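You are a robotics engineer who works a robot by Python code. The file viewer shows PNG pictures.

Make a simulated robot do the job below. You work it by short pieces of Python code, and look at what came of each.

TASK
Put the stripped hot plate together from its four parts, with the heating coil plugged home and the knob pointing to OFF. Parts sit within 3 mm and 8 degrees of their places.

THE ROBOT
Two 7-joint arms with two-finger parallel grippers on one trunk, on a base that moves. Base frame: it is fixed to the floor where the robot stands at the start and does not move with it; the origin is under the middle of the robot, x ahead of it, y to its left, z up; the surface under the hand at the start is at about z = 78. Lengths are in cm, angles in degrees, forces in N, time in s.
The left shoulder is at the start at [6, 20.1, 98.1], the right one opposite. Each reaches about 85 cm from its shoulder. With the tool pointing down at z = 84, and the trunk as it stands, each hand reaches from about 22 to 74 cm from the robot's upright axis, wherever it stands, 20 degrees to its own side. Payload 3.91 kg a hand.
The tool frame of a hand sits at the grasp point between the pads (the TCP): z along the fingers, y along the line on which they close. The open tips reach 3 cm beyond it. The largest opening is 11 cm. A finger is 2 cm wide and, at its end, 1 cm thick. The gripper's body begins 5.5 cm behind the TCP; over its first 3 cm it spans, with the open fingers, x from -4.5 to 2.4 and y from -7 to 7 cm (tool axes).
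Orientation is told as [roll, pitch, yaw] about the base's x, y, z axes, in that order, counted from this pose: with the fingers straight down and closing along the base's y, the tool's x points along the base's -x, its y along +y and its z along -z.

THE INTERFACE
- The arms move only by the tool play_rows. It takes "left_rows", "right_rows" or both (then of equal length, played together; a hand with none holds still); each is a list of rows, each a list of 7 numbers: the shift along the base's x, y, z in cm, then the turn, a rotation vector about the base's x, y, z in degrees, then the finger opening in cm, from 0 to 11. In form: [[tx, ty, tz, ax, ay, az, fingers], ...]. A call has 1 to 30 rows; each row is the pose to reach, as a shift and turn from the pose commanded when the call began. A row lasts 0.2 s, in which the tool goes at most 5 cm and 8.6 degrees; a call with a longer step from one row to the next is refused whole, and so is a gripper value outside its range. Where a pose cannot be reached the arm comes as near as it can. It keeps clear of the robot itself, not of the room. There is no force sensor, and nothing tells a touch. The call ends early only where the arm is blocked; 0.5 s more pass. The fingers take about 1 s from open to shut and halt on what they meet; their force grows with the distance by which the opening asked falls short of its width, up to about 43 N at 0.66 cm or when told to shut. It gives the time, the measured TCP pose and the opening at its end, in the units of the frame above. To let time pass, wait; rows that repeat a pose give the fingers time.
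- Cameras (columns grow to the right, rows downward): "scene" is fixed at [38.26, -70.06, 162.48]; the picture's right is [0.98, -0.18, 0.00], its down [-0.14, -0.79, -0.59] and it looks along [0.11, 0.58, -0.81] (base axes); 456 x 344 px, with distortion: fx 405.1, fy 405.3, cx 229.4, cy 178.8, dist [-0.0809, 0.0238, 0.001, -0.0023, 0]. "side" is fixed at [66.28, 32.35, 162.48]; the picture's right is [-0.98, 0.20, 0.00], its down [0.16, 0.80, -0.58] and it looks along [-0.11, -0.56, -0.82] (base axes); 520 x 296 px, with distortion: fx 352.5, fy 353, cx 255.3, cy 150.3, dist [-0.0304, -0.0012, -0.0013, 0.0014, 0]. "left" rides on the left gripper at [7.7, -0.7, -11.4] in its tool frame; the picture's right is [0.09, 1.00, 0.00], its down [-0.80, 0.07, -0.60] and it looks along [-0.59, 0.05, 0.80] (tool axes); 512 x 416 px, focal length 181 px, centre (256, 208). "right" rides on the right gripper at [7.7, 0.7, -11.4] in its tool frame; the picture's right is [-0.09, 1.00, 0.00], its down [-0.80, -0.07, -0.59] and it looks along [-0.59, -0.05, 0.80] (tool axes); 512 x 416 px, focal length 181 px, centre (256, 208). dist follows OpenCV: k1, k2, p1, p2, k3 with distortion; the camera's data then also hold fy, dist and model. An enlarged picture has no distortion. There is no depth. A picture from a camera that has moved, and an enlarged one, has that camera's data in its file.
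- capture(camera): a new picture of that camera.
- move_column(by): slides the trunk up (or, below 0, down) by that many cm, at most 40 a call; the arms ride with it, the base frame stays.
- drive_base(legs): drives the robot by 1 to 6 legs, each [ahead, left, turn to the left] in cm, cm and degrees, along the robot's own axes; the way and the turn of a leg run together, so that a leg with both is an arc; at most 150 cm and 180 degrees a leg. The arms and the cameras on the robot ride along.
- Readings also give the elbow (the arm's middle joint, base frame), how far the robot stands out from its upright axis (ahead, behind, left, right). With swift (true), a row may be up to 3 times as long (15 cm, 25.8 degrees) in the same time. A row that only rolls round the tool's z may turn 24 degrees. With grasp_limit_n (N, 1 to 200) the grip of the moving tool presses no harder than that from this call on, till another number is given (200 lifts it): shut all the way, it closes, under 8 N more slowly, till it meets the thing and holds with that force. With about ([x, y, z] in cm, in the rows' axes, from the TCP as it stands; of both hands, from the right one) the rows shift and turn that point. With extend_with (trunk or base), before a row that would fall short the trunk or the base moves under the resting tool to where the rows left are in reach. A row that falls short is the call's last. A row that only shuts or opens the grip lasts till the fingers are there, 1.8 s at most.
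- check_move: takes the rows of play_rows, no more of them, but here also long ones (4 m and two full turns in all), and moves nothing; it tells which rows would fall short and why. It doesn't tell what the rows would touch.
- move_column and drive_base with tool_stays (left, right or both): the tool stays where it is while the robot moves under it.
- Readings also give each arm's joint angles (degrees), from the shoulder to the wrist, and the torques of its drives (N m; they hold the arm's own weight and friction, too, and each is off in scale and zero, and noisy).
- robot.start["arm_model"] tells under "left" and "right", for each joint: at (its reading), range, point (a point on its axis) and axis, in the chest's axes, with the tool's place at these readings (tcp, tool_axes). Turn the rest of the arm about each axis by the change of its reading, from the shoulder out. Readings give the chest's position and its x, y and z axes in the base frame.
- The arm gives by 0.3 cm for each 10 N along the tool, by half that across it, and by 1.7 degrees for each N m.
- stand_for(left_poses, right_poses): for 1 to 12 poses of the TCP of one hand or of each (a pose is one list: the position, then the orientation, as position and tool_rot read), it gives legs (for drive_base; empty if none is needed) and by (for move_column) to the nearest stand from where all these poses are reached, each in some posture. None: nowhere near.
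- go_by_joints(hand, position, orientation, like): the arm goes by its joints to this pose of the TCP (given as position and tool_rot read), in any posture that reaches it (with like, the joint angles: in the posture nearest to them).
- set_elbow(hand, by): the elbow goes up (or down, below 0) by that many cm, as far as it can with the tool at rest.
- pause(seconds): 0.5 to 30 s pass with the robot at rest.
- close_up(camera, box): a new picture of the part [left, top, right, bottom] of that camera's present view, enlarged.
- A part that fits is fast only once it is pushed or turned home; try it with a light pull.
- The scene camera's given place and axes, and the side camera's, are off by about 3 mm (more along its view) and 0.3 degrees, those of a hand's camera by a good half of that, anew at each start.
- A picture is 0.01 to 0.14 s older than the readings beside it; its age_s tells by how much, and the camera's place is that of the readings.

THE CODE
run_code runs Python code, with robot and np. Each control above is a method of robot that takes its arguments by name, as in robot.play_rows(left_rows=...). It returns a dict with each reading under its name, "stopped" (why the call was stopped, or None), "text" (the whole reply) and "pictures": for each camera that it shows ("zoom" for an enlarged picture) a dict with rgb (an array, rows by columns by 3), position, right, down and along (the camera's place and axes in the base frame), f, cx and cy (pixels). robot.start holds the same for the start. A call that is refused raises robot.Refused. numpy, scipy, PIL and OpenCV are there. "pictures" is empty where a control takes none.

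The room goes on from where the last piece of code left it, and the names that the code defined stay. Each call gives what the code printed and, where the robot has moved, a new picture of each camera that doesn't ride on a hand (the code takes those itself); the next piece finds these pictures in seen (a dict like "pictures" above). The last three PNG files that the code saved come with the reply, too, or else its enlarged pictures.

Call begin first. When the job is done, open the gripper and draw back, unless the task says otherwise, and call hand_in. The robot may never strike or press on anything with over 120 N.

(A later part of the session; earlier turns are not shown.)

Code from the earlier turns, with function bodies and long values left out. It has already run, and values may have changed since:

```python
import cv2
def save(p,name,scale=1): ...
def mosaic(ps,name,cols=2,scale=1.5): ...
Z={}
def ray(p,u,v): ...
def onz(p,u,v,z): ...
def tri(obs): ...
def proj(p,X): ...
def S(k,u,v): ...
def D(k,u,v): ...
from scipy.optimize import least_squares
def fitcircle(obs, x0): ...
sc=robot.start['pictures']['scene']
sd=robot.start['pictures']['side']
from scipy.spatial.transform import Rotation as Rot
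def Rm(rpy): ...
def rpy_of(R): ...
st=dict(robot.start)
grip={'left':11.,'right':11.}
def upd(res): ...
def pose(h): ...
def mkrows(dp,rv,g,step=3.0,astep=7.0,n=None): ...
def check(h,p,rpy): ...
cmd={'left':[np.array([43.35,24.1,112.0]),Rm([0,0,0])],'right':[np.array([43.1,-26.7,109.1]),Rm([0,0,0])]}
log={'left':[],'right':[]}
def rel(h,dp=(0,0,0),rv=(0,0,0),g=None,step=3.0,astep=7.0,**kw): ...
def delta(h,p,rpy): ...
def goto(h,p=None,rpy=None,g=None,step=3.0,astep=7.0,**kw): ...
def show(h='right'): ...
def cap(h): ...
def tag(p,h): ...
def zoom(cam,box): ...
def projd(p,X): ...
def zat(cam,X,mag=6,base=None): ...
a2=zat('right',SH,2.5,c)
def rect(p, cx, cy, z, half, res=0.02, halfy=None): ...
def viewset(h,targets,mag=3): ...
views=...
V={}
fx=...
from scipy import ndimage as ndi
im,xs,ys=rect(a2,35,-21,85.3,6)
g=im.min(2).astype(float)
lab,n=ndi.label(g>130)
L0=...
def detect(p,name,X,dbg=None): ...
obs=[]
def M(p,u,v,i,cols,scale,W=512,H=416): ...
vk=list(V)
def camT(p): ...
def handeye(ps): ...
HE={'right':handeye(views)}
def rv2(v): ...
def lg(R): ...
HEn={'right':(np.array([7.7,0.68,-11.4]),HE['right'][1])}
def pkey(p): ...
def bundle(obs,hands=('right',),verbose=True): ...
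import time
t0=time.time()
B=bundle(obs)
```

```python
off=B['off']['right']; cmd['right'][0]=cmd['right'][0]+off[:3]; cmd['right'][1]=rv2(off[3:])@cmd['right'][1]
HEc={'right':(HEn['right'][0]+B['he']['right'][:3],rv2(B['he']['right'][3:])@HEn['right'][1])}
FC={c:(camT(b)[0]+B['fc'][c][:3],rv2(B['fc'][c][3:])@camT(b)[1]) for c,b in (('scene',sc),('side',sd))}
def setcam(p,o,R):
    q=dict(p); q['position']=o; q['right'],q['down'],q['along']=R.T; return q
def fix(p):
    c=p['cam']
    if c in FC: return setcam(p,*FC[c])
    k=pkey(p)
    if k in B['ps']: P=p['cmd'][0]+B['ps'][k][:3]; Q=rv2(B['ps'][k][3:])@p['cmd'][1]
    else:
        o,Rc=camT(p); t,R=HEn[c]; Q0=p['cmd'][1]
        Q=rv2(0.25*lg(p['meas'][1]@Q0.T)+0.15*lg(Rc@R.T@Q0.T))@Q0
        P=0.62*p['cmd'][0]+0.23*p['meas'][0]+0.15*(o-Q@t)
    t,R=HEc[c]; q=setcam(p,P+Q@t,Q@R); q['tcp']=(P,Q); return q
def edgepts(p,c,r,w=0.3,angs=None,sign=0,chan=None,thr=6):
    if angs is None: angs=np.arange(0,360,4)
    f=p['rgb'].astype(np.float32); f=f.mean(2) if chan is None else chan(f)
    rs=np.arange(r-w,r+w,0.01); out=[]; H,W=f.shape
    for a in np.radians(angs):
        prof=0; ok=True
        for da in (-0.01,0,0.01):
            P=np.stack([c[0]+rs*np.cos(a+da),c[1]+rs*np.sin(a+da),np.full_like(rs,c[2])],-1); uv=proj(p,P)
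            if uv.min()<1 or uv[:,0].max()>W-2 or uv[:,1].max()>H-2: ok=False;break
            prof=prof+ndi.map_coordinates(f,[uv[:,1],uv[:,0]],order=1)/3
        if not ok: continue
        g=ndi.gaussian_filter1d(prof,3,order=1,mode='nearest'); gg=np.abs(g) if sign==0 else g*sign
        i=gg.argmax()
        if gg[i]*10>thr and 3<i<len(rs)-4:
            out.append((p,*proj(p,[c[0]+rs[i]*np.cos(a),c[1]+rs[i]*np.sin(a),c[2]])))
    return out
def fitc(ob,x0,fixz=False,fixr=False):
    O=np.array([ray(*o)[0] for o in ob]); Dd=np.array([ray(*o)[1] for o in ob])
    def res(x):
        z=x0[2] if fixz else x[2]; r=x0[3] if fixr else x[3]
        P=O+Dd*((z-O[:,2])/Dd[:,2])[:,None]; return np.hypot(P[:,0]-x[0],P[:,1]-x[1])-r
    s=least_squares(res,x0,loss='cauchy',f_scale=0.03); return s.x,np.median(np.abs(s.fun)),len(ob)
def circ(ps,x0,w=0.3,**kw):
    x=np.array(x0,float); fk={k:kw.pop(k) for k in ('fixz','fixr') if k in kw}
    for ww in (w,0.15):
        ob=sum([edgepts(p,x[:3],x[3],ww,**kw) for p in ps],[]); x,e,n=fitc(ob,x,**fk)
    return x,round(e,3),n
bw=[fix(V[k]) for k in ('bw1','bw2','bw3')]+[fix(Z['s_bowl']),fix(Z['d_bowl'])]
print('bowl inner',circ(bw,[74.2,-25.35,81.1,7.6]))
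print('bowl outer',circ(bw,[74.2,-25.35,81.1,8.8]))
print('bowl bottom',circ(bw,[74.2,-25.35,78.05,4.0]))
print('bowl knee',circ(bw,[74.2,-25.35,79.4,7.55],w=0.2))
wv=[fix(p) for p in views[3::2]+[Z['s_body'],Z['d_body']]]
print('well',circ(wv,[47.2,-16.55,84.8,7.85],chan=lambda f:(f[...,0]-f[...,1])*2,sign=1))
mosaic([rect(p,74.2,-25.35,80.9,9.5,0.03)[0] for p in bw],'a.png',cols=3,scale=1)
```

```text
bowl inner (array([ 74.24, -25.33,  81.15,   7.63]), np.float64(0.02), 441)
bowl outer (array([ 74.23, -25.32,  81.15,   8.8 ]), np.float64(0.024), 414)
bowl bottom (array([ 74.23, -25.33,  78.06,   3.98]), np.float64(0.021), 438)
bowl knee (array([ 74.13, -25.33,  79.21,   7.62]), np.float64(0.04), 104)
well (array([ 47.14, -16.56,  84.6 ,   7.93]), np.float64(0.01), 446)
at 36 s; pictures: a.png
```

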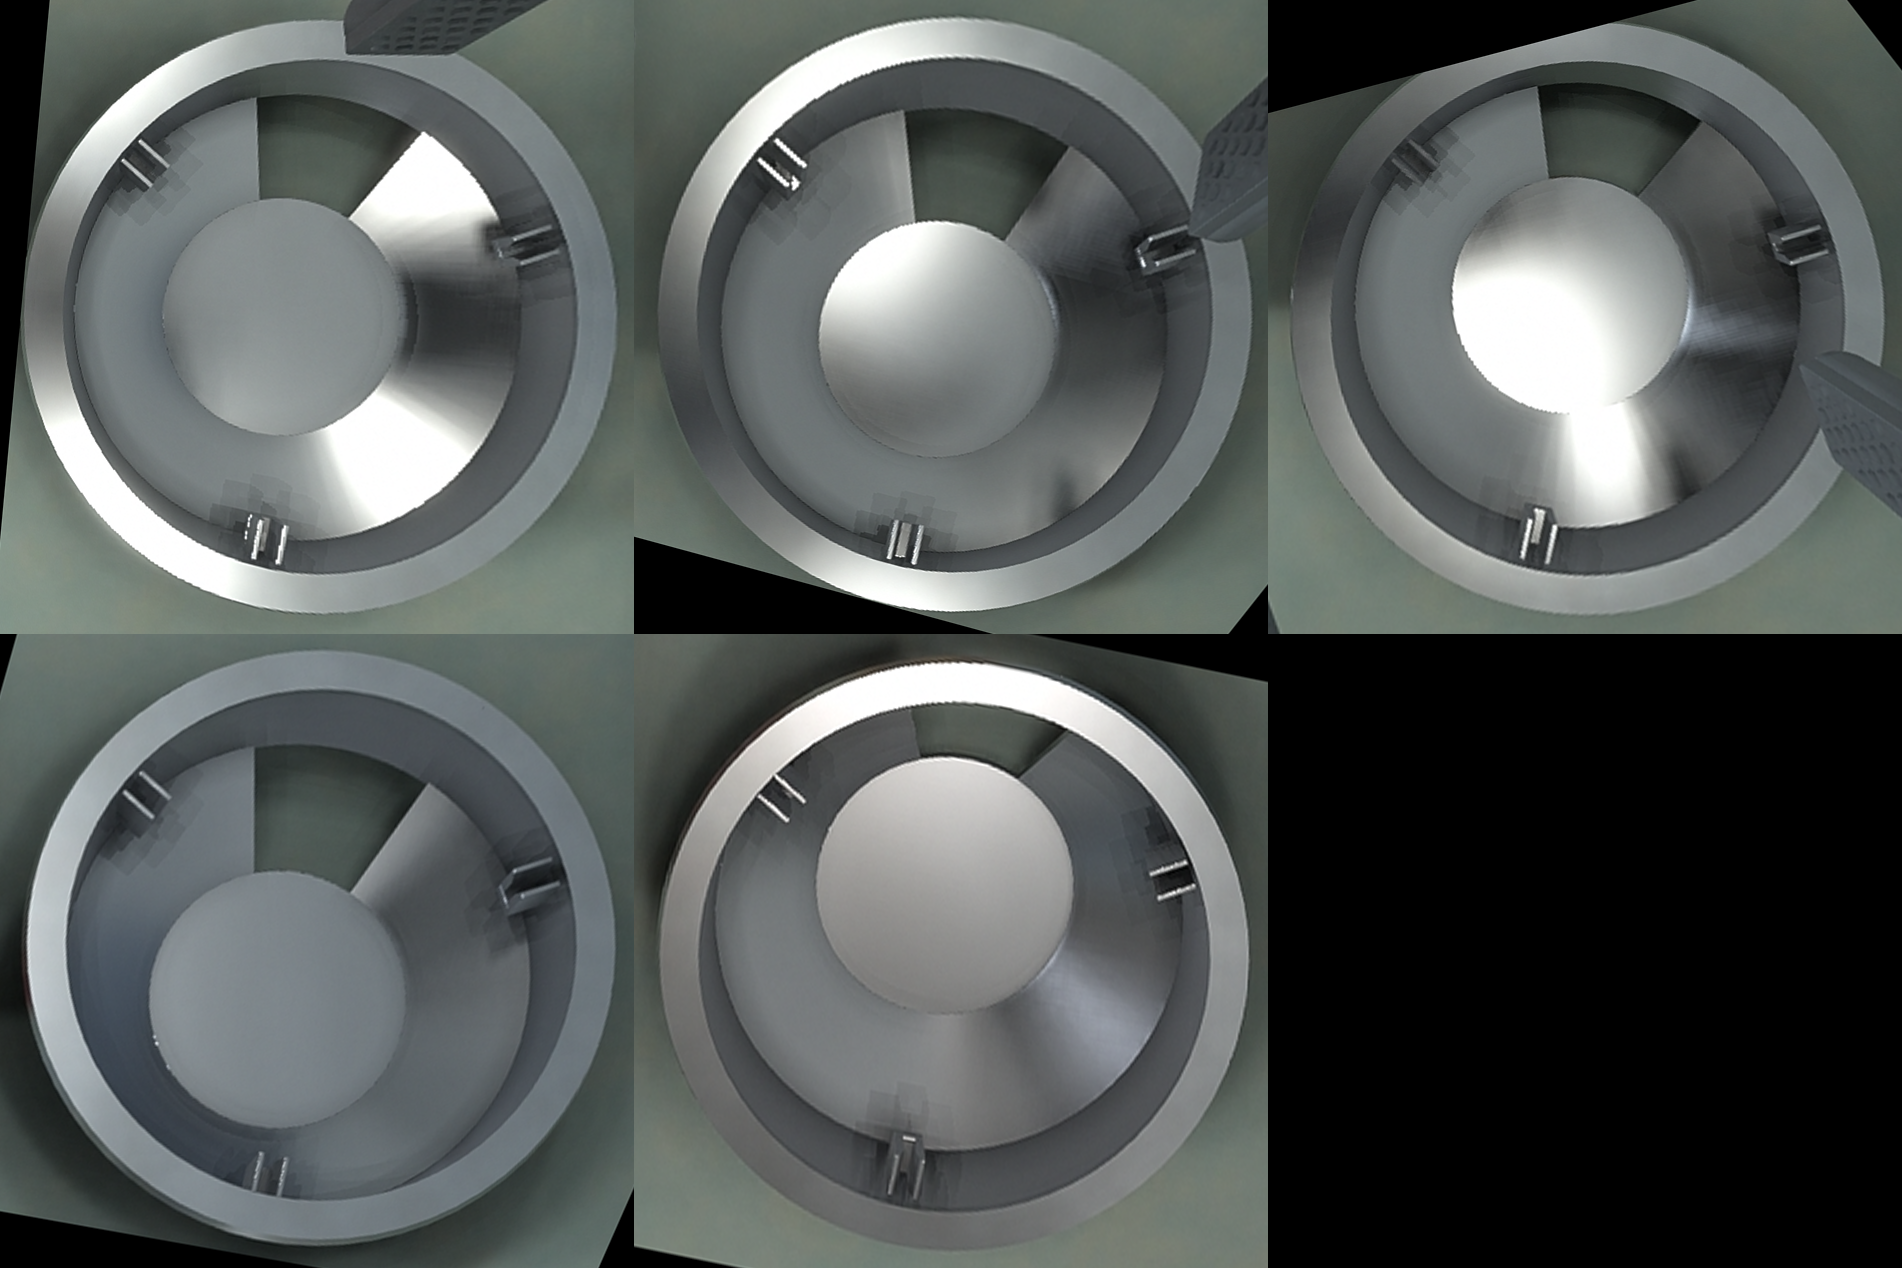

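```python
BC=np.array([74.23,-25.33]); WC=np.array([47.14,-16.56])
def u2(a): return np.array([np.cos(np.radians(a)),np.sin(np.radians(a))])
phi=198.
G=BC+8.18*u2(phi)
goto('right',[66,-27,93],[0,0,20],g=3.6); goto('right',[*G,90],[0,0,phi-90]); goto('right',[*G,85.0],step=2); show()
def mark(p,pts,col=(255,0,0),s=4):
    im=np.ascontiguousarray(p['rgb'].copy())
    for X in pts:
        u,v=proj(p,X); u,v=int(round(u)),int(round(v))
        cv2.line(im,(u-s,v),(u+s,v),col,1); cv2.line(im,(u,v-s),(u,v+s),col,1)
    q=dict(p); q['rgb']=im; return q
def tips(h):
    P,Q=cmd[h]; g=st[h+'_finger_gap']/2
    return [P+Q@np.array([x,y,3.0]) for x in (-1,1) for y in (-g,g)]
def look(X,h='right',mag=(6,6,3),pts=None,name='a.png',scale=1.5):
    ps=[fix(zat('scene',X,mag[0])),fix(zat('side',X,mag[1])),fix(zat(h,X,mag[2]))]
    mosaic([mark(p,pts) if pts is not None else p for p in ps],name,cols=2,scale=scale); return ps
ps=look([*G,82],pts=tips('right'))
```

```text
right cmd [ 66.45 -27.86  85.  ] [  0.   0. 108.] err [-0.08  0.09  0.04 -0.34  0.41 -0.2 ] gap 3.6 
  q [11.2, 47.8, 11.6, 67.7, -31.5, 67.6, -98.3] tq [-5.94, -19.11, 2.86, -4.68, -0.11, -0.09, 0.0] chest z 98.1
at 43 s; pictures: scene, side, a.png
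```

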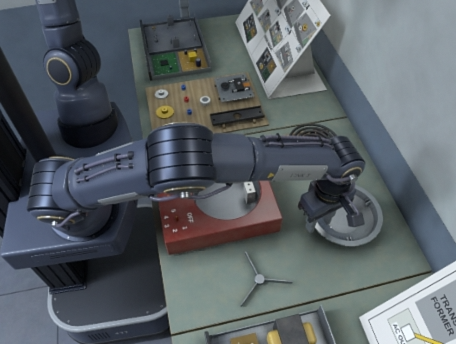

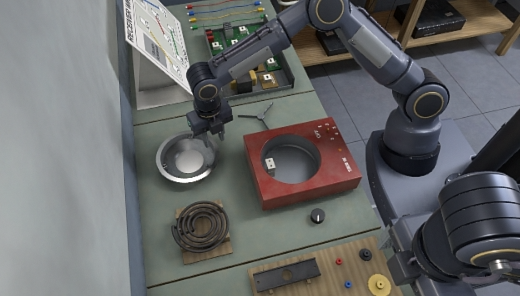

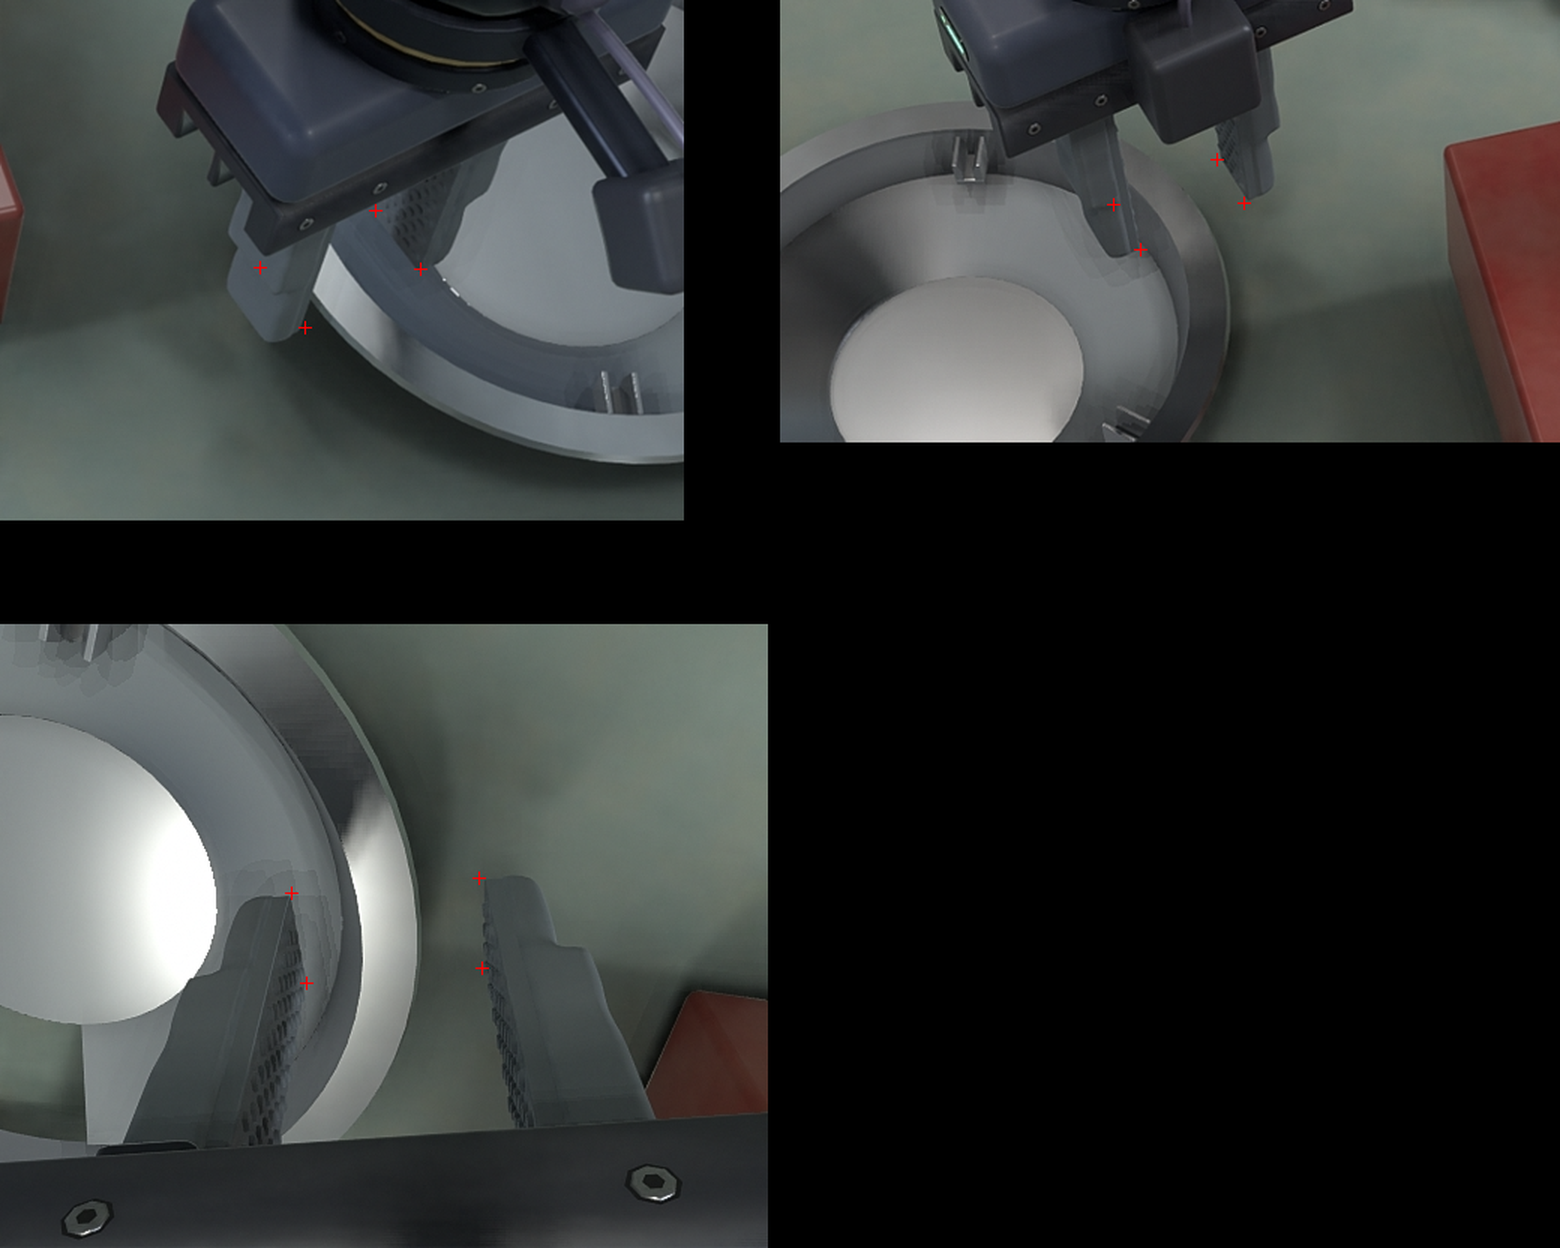

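```python
def setgrip(h,g,n=1,**kw):
    grip[h]=g
    res=upd(robot.play_rows(**{h+'_rows':[[0,0,0,0,0,0,float(g)]]*n},**kw)); return res
goto('right',[*G,83.3],step=1,g=2.4)
setgrip('right',1.5); setgrip('right',0,2); show()
rel('right',[0,0,2.0],step=0.5); show()
ps=look([*BC,82],mag=(4.5,4.5,1.8))
```

```text
right cmd [ 66.45 -27.86  83.3 ] [  0.   0. 108.] err [-0.02  0.09  0.02 -0.37  0.51 -0.2 ] gap 1.33 
  q [11.9, 48.9, 11.5, 68.7, -31.8, 64.8, -98.2] tq [-4.53, -17.13, 2.41, -5.1, -0.12, 0.25, 0.03] chest z 98.1
right cmd [ 66.45 -27.86  85.3 ] [  0.   0. 108.] err [ 0.03  0.01  0.11  0.19  0.06 -0.3 ] gap 1.21 
  q [11.2, 47.5, 11.8, 67.6, -31.2, 67.6, -98.5] tq [-6.18, -17.75, 2.58, -4.95, -0.02, 0.36, 0.01] chest z 98.1
at 47 s; pictures: scene, side, a.png
```

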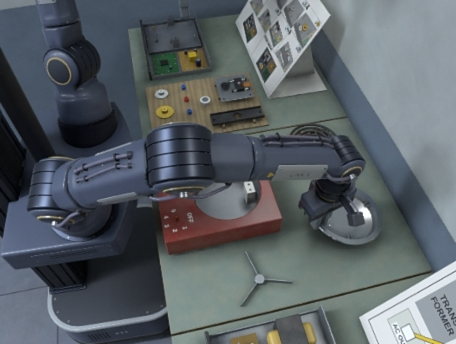

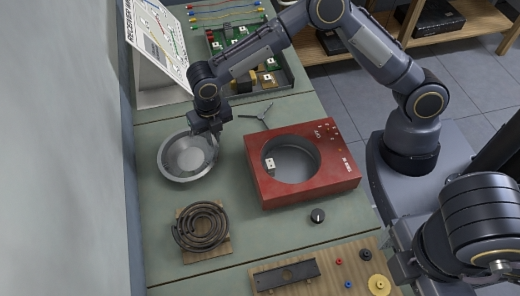

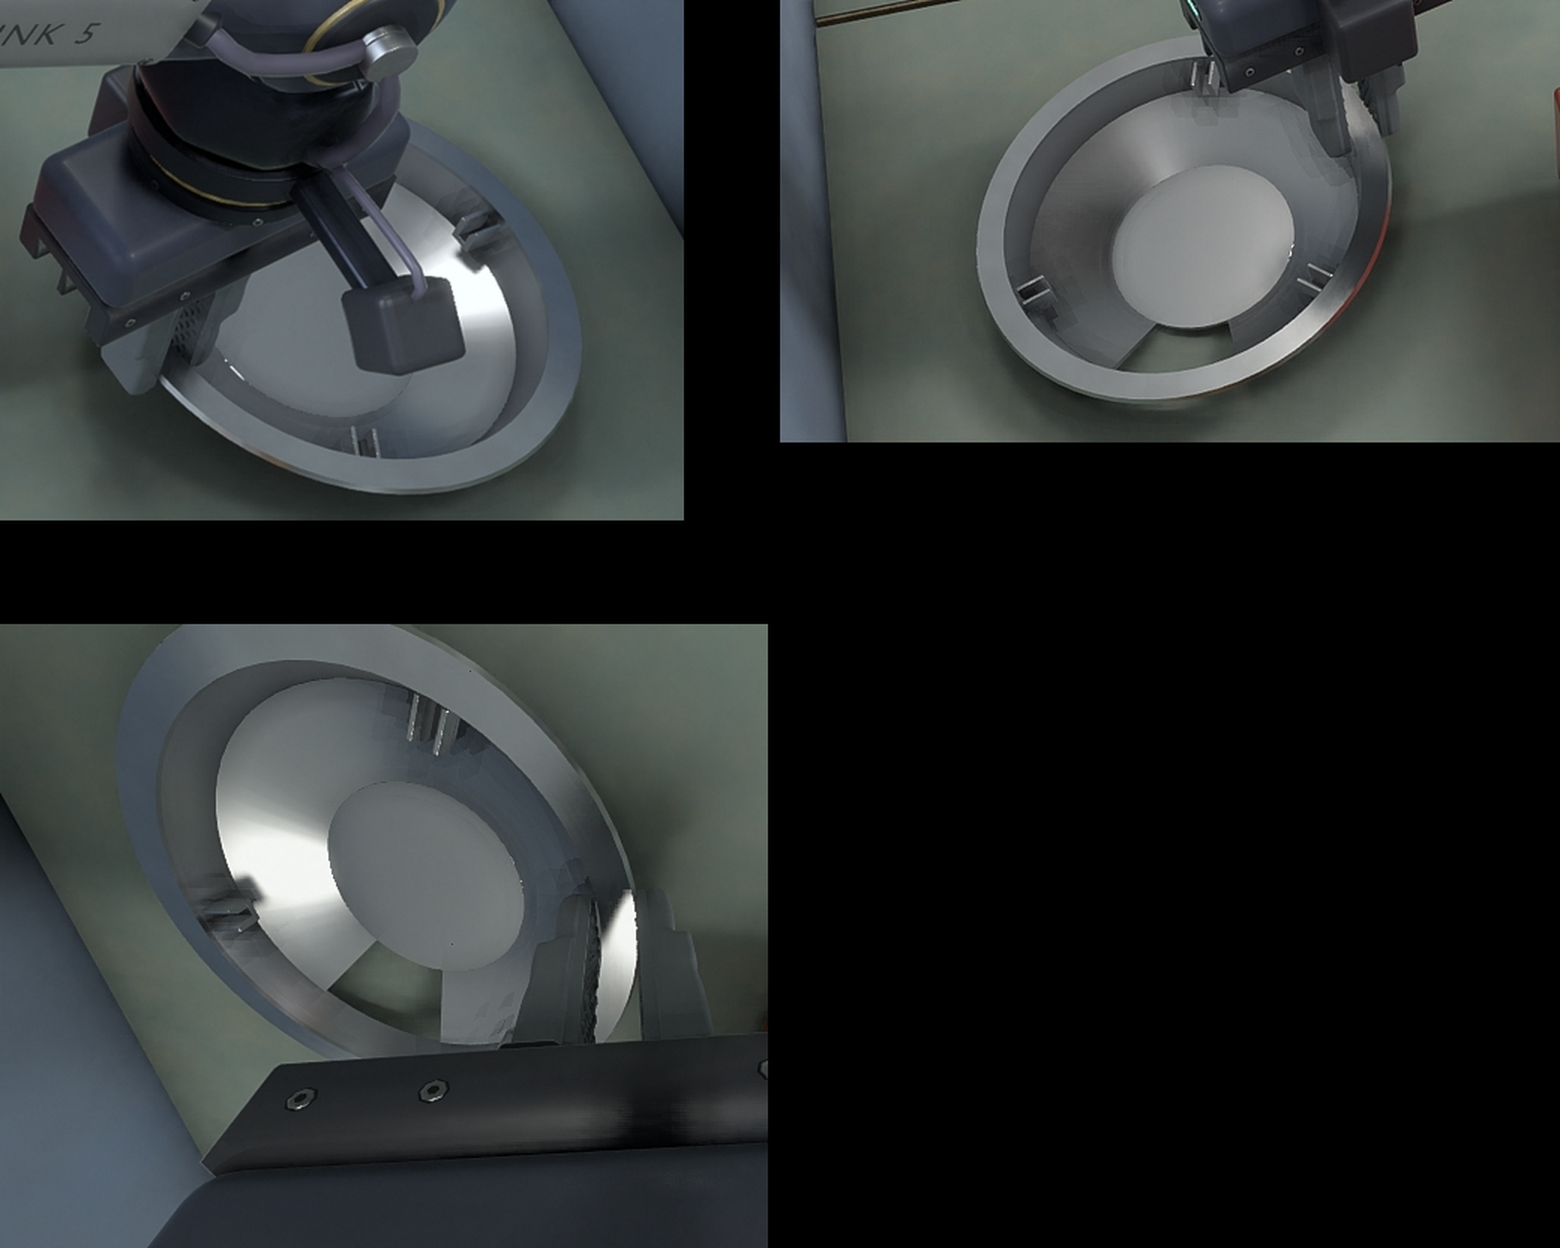

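```python
# generic pose fit on edges: model = list of circles (r,z) in the part frame
def circ_pts(r,z,angs): a=np.radians(angs); return np.stack([r*np.cos(a),r*np.sin(a),np.full(len(a),z)],-1)
def gray(p):
    if 'g' not in p: p['g']=p['rgb'].astype(np.float32).mean(2)
    return p['g']
def fitpose(ps,P,Q,curves,ws=(10,6,3,2),thr=2.0,free=(1,1,1,1,1,1)):
    P=np.array(P,float); free=np.array(free,bool)
    for w in ws:
        E=[]
        for p in ps:
            f=gray(p); H,W=f.shape
            for C in curves:
                uv=proj(p,P+C@Q.T); t=np.gradient(uv,axis=0); n=np.stack([t[:,1],-t[:,0]],-1); n/=np.linalg.norm(n,axis=1)[:,None]
                s=np.arange(-w-1,w+1.01,0.25); S_=uv[:,None]+n[:,None]*s[None,:,None]
                ok=(S_.min((1,2))>1)&(S_[...,0].max(1)<W-2)&(S_[...,1].max(1)<H-2)
                pr=ndi.map_coordinates(f,[S_[...,1],S_[...,0]],order=1); g=np.abs(ndi.gaussian_filter1d(pr,3,axis=1,order=1,mode='nearest'))*4
                i=g.argmax(1); ok&=(g.max(1)>thr)&(i>2)&(i<len(s)-3)
                if ok.any(): E.append((p,C[ok],S_[np.arange(len(i)),i][ok],n[ok]))
        def res(xx):
            x=np.zeros(6); x[free]=xx; Pn=P+x[:3]; Qn=rv2(x[3:])@Q
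            return np.concatenate([((proj(p,Pn+C@Qn.T)-e)*n).sum(1) for p,C,e,n in E]+[xx*0.01])
        s_=least_squares(res,np.zeros(free.sum()),loss='cauchy',f_scale=max(0.5,w/5)); x=np.zeros(6); x[free]=s_.x; P=P+x[:3]; Q=rv2(x[3:])@Q
    return P,Q,np.median(np.abs(s_.fun)),len(s_.fun)
def draw(p,P,Q,curves,col=(255,0,0)):
    im=np.ascontiguousarray(p['rgb'].copy()); H,W=im.shape[:2]
    for C in curves:
        for u,v in proj(p,P+C@Q.T):
            u,v=int(round(u)),int(round(v))
            if 0<=u<W and 0<=v<H: im[v,u]=col
    return im
A_=np.arange(0,360,3.)
def seg(a,b,n=12): return np.linspace(a,b,n)
def pol(r,a,z): return np.array([*(r*u2(a)),z])
BOWL=[circ_pts(7.63,0,A_),circ_pts(8.8,0,A_),circ_pts(3.98,-3.09,A_),seg(pol(4.1,22.5,-3.05),pol(7.0,22.5,-1.76),20),seg(pol(4.1,-22.5,-3.05),pol(7.0,-22.5,-1.76),20)]
def Rz(a): return rv2([0,0,a])
tl=rv2(9*np.array([*u2(108),0]))
P,Q,e,n=fitpose(ps,np.array([*G,83.15])+tl@np.array([*(BC-G),0]),tl@Rz(78.1),BOWL,ws=(14,10,6,3,2))
print(P,Rot.from_matrix(Q).as_euler('zyx',degrees=True),np.degrees(np.arccos(Q[2,2])),Q[:,2],e,n)
mosaic([draw(p,P,Q,BOWL) for p in ps],'a.png',scale=1.5)
```

```text
[ 74.21 -25.54  81.73] [77.18  8.32 -2.65] 8.72605634602756 [0.14 0.05 0.99] 0.2934120982845391 923
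at 47 s; pictures: a.png
```

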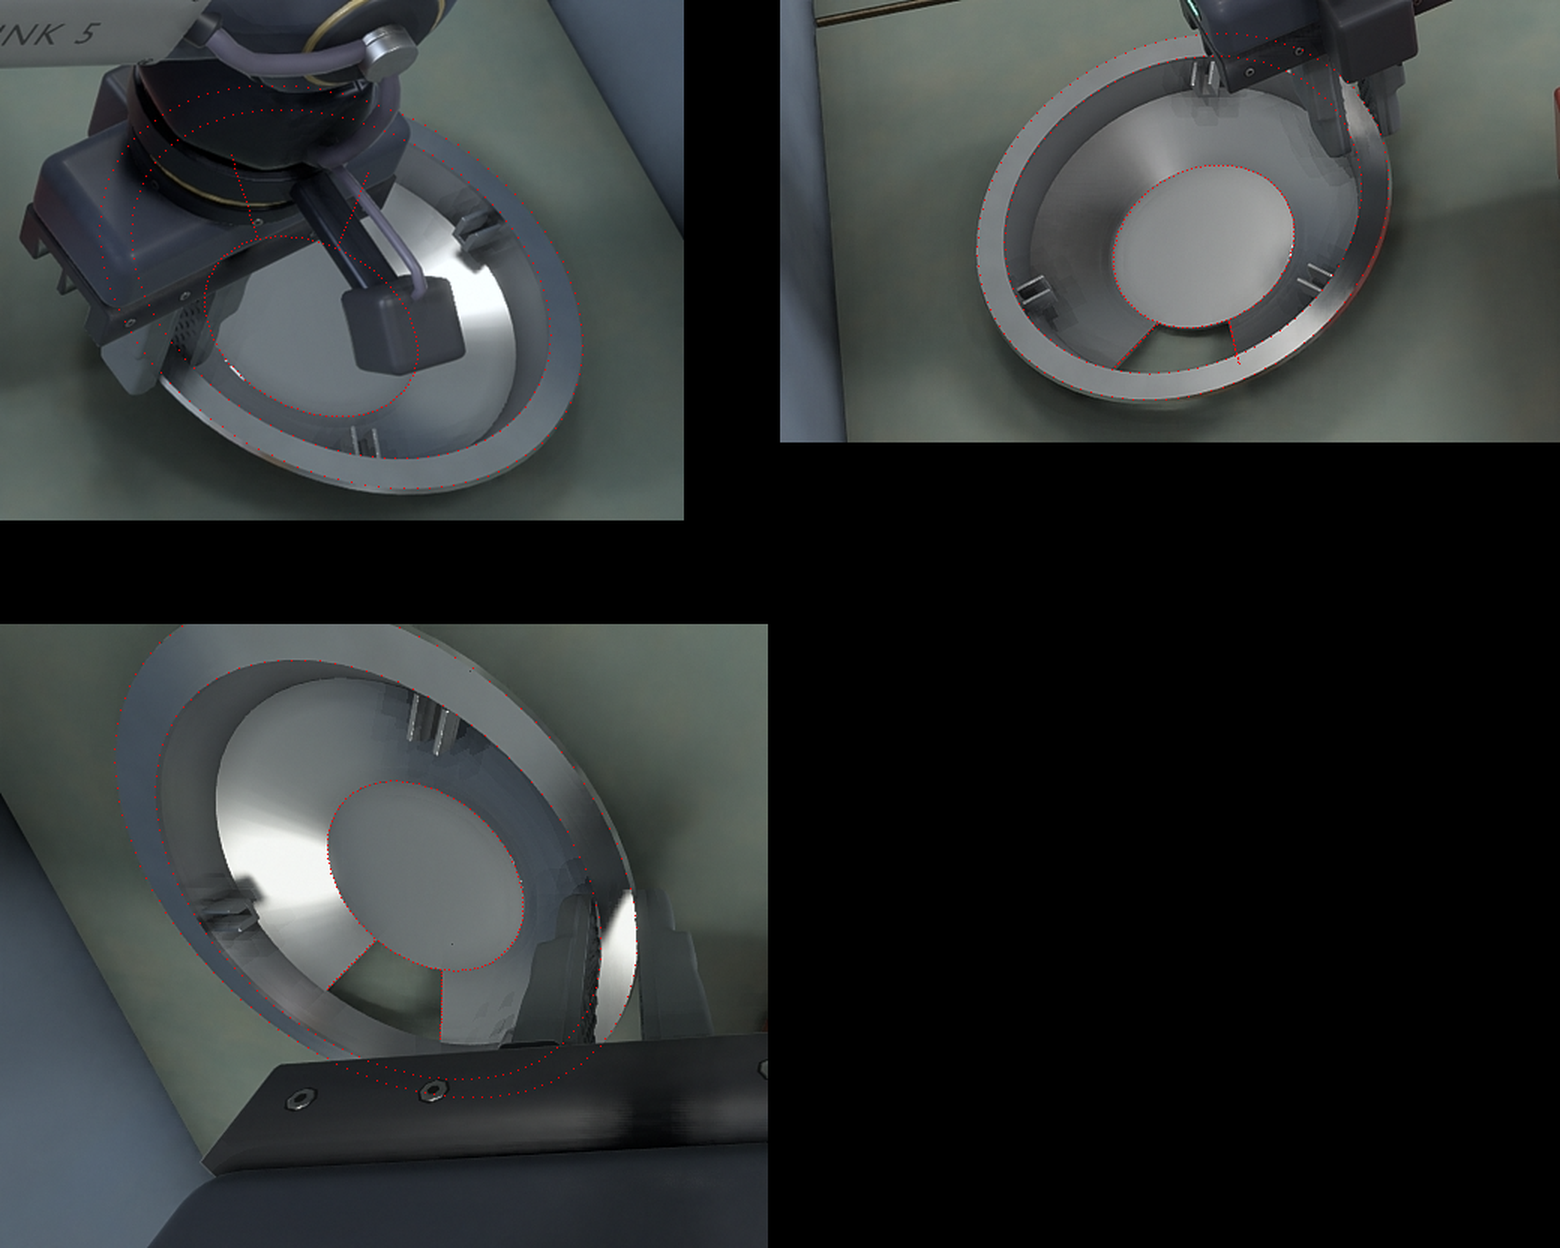

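```python
goto('right',[*G,83.5],step=0.4); show()
setgrip('right',3.0,2); goto('right',[*G,88],step=1.5); 
ps=look([*BC,80.5],mag=(4.5,4.5,1.8))
P,Q,e,n=fitpose(ps,[*BC,81.15],Rz(78.1),BOWL)
def eul(Q): return Rot.from_matrix(Q).as_euler('xyz',degrees=True)
print(P,eul(Q),e,n)
print('knee',circ(bw,[74.23,-25.33,79.42,7.1],w=0.2))
mosaic([draw(p,P,Q,BOWL) for p in ps],'a.png',scale=1.3)
```

```text
right cmd [ 66.45 -27.86  83.5 ] [  0.   0. 108.] err [ 0.03  0.07  0.18  0.25 -0.13 -0.  ] gap 1.29 
  q [11.7, 48.7, 11.5, 68.4, -31.6, 65.3, -98.2] tq [-5.31, -16.91, 2.61, -4.71, -0.04, 0.01, -0.06] chest z 98.1
[ 74.22 -25.54  81.17] [-0.47 -0.08 76.28] 0.26294042745268975 1061
knee (array([ 74.25, -25.35,  79.41,   7.12]), np.float64(0.02), 370)
at 51 s; pictures: scene, side, a.png
```

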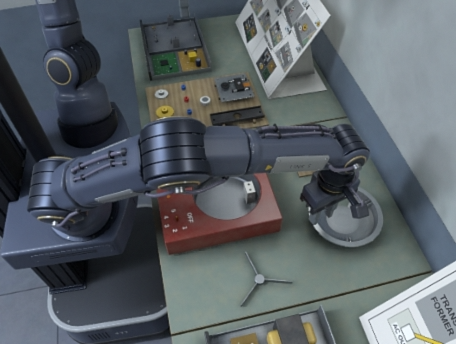

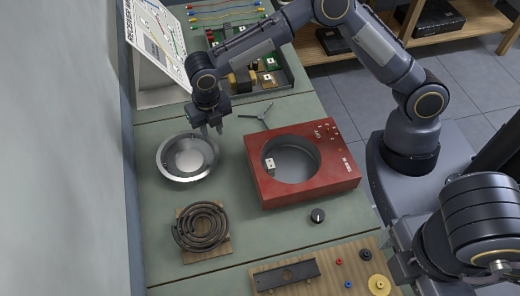

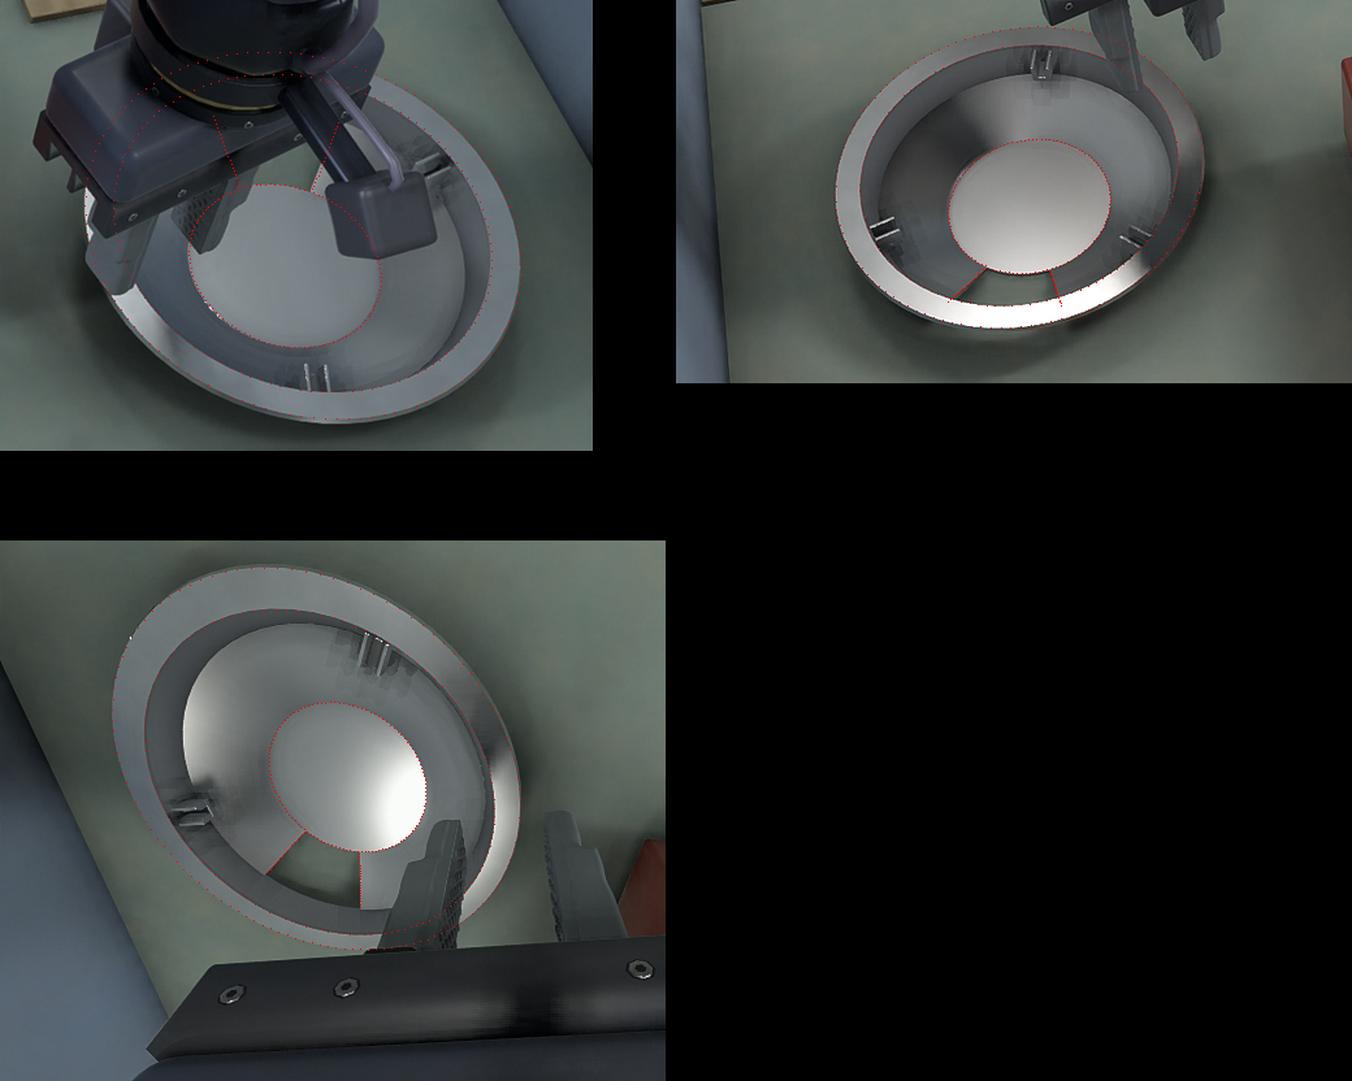

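```python
BC=P[:2].copy(); byaw=76.3; phi=byaw+123.75; th=17.
er=np.array([*u2(phi),0]); ez=np.array([0,0,1.]); et=np.cross(ez,er)
n_=np.cos(np.radians(th))*er-np.sin(np.radians(th))*ez; f_=-np.sin(np.radians(th))*er-np.cos(np.radians(th))*ez
Qg=np.stack([np.cross(n_,f_),n_,f_],1); print(rpy_of(Qg))
C0=np.array([*BC,81.15]); s=0.9
inner=C0+7.58*er; outer=C0+8.8*er-0.2*ez
Pg=inner+n_*((outer-inner)@n_)/2+f_*(s-3); print(Pg)
goto('right',Pg-3*f_,Qg,g=2.8); goto('right',Pg,step=1); show()
setgrip('right',1.5); setgrip('right',0,2); show()
rel('right',[0,0,1.5],step=0.4); show()
ps=look([*BC,82],mag=(4.5,4.5,1.8))
P,Q,e,n=fitpose(ps,[*BC,82.4],Rz(byaw),BOWL,ws=(20,14,10,6,3,2)); print(P,eul(Q),e,n)
mosaic([draw(p,P,Q,BOWL) for p in ps],'a.png',scale=1.3)
```

```text
[-17.     0.   110.05]
[ 65.97 -28.55  82.98]
right cmd [ 65.97 -28.55  82.98] [-17.     0.   110.05] err [ 0.1  -0.03 -0.02 -0.14  0.38 -0.15] gap 2.79 
  q [19.0, 41.2, 14.2, 84.3, -31.3, 41.1, -101.3] tq [-5.72, -17.87, 3.1, -4.66, -0.07, -0.42, 0.01] chest z 98.1
right cmd [ 65.97 -28.55  82.98] [-17.     0.   110.05] err [ 0.1  -0.03 -0.02 -0.14  0.38 -0.15] gap 1.03 
  q [19.2, 41.0, 14.3, 84.4, -31.2, 40.9, -101.4] tq [-5.03, -16.8, 2.92, -4.24, -0.06, -0.06, -0.07] chest z 98.1
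right cmd [ 65.97 -28.55  84.48] [-17.     0.   110.05] err [ 0.01  0.12  0.05 -0.01  0.32  0.05] gap 0.98 
  q [18.9, 39.8, 14.8, 83.8, -30.6, 43.1, -101.7] tq [-4.92, -17.4, 3.36, -4.89, 0.07, -0.19, -0.06] chest z 98.1
[ 74.16 -25.58  81.68] [ 5.85  3.96 76.73] 0.2832853719787719 1029
at 56 s; pictures: scene, side, a.png
```

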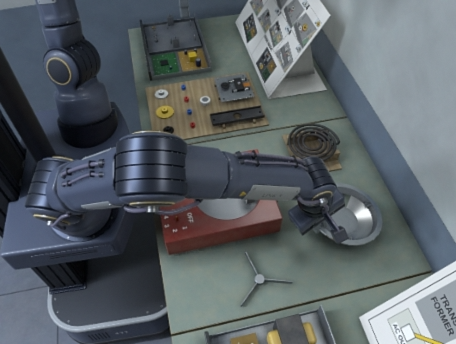

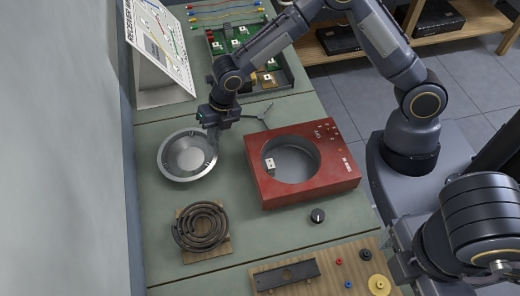

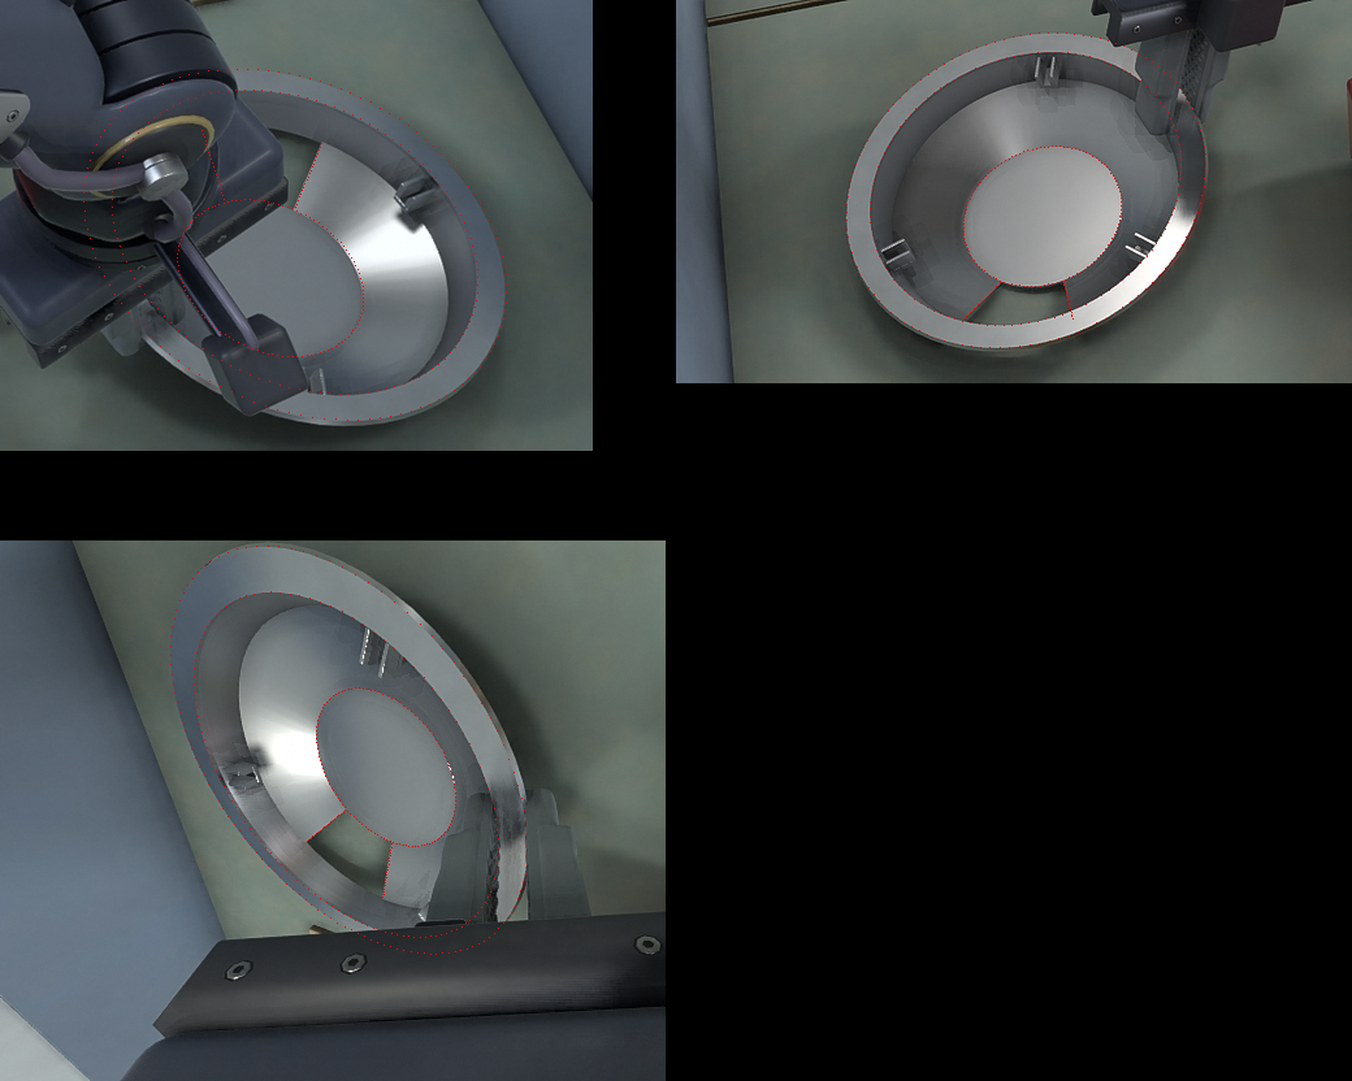

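```python
sdf=fix(dict(sd,cam='side')); scf=fix(dict(sc,cam='scene'))
print('sign',onz(sdf,588/3,296/3,78),onz(sdf,411/3,328/3,78), tri([(sdf,588/3,293/3),(scf,360,317)]))
print('body corners',[onz(sdf,u/3,v/3,84.9) for u,v in [(730,408),(786,597)]])
def path(h,poses,g=None,**kw):
    # poses: list of (P,Q) or (P,Q,g), one a row
    for i in range(0,len(poses),30):
        P0,Q0=cmd[h]; rows=[]
        for ps_ in poses[i:i+30]:
            if len(ps_)>2: grip[h]=ps_[2]
            elif g is not None: grip[h]=g
            rows.append([*map(float,ps_[0]-P0),*map(float,lg(ps_[1]@Q0.T)),float(grip[h])])
        res=upd(robot.play_rows(**{h+'_rows':rows},**kw))
        cmd[h]=[np.array(ps_[0],float),ps_[1].copy()]
        p,R=pose(h); log[h].append(np.r_[p-cmd[h][0],lg(R@cmd[h][1].T)])
        if res.get('stopped') or 'short' in res['text']: print(res['text']); break
    return res
def arc(h,C,rv,n):
    P0,Q0=cmd[h]; C=np.array(C,float); rv=np.array(rv,float)
    return [(C+rv2(rv*(i+1)/n)@(P0-C),rv2(rv*(i+1)/n)@Q0) for i in range(n)]
goto('right',Pg+[0,0,0.15],step=0.4); show()
pp=arc('right',[*BC,0],[0,0,-73.2],24)
P0,Q0=cmd['right']
print(robot.check_move(right_rows=[[*map(float,a-P0),*map(float,lg(b@Q0.T)),0.] for a,b in pp])['text'])
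```

```text
sign [ 69.92 -49.29  78.  ] [ 89.01 -48.49  78.  ] (array([ 69.8 , -49.04,  78.68]), [0.052, 0.052])
body corners [array([ 58.19, -25.93,  84.9 ]), array([57.15, -5.93, 84.9 ])]
right cmd [ 65.97 -28.55  83.13] [-17.     0.   110.05] err [ 0.05  0.04  0.19  0.16 -0.15  0.05] gap 1.01 
  q [19.3, 40.7, 14.4, 84.5, -31.1, 40.7, -101.4] tq [-4.62, -15.0, 3.03, -3.94, 0.01, -0.05, -0.08] chest z 98.13
every row is in reach
at 57 s; pictures: scene, side
```

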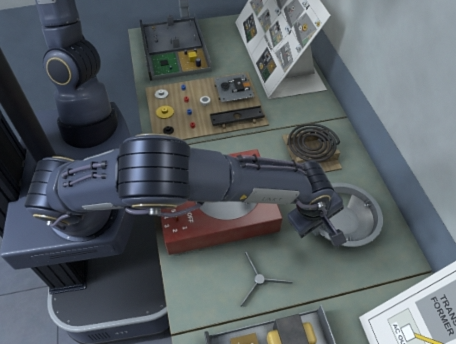

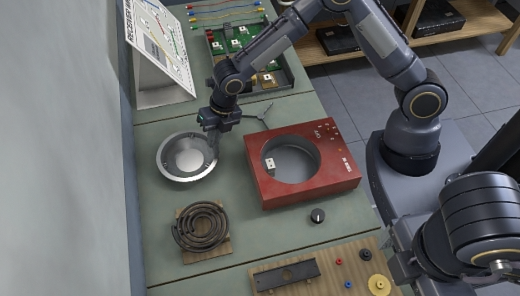

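```python
path('right',pp); show()
setgrip('right',2.8,2); rel('right',-4*cmd['right'][1][:,2],step=1.5)
ps=look([*BC,80.5],mag=(4.5,4.5,1.8))
P,Q,e,n=fitpose(ps,[*BC,81.15],Rz(3.3),BOWL,ws=(20,14,10,6,3,2)); print(P,eul(Q),e,n)
mosaic([draw(p,P,Q,BOWL) for p in ps],'a.png',scale=1.3)
```

```text
right cmd [ 68.96 -18.52  83.13] [-17.     0.    36.85] err [-0.08  0.08  0.21 -0.16 -0.12  0.25] gap 1.01 
  q [-16.8, 53.7, -14.5, 72.7, -29.9, 52.3, -12.1] tq [-5.59, -16.45, 0.43, -5.0, 0.21, 0.08, 0.02] chest z 98.14
[ 74.18 -25.24  81.18] [0.08 0.09 3.83] 0.2607459413027816 1052
at 64 s; pictures: scene, side, a.png
```

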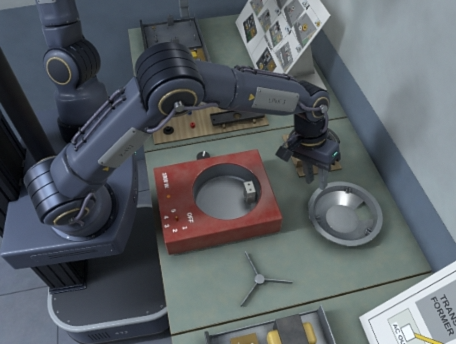

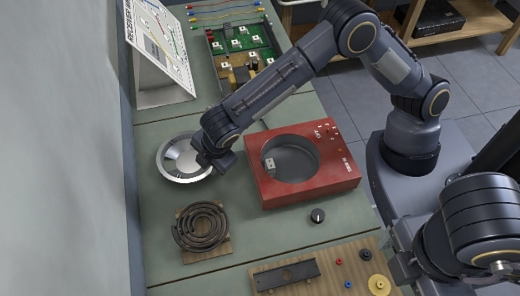

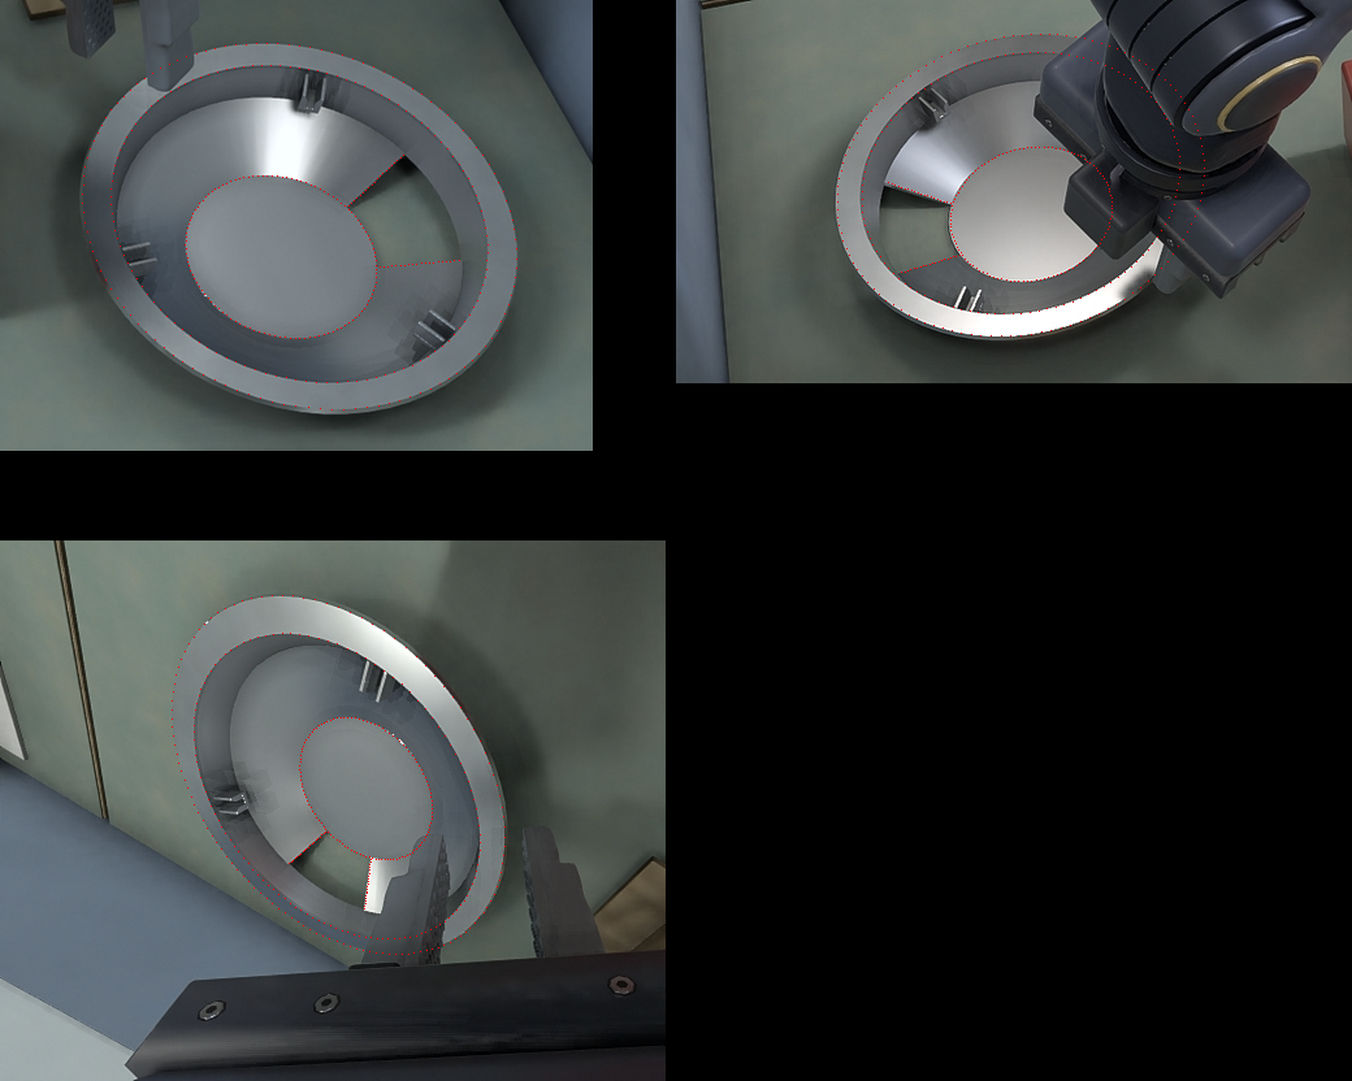

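```python
BC=P[:2].copy(); byaw=3.83; phi=byaw+236.25; th=43.
er=np.array([*u2(phi),0]); et=np.cross(ez,er)
n_=np.cos(np.radians(th))*er-np.sin(np.radians(th))*ez; f_=-np.sin(np.radians(th))*er-np.cos(np.radians(th))*ez
Qg=np.stack([np.cross(-n_,f_),-n_,f_],1); print(rpy_of(Qg))
C0=np.array([*BC,81.16]); Pg=C0+6.055*n_-6.2*f_; print(Pg)
goto('right',[67,-22,93]); check('right',Pg-9*f_,Qg)
goto('right',Pg-9*f_+[0,0,2],Qg,g=1.8); goto('right',Pg-3.3*f_,step=2); show()
ps=look(C0+8*er,mag=(4,6,3),pts=tips('right'))
```

```text
[ 43.     0.   -29.92]
[ 69.86 -32.75  81.56]
every row is in reach
right cmd [ 68.74 -34.7   83.98] [ 43.     0.   -29.92] err [-0.01  0.13  0.13  0.14  0.04  0.12] gap 1.84 
  q [27.6, 48.8, 1.1, 64.2, 28.7, 60.0, -14.1] tq [-6.12, -19.11, 2.52, -4.98, 0.75, 0.16, -0.06] chest z 98.18
at 71 s; pictures: scene, side, a.png
```

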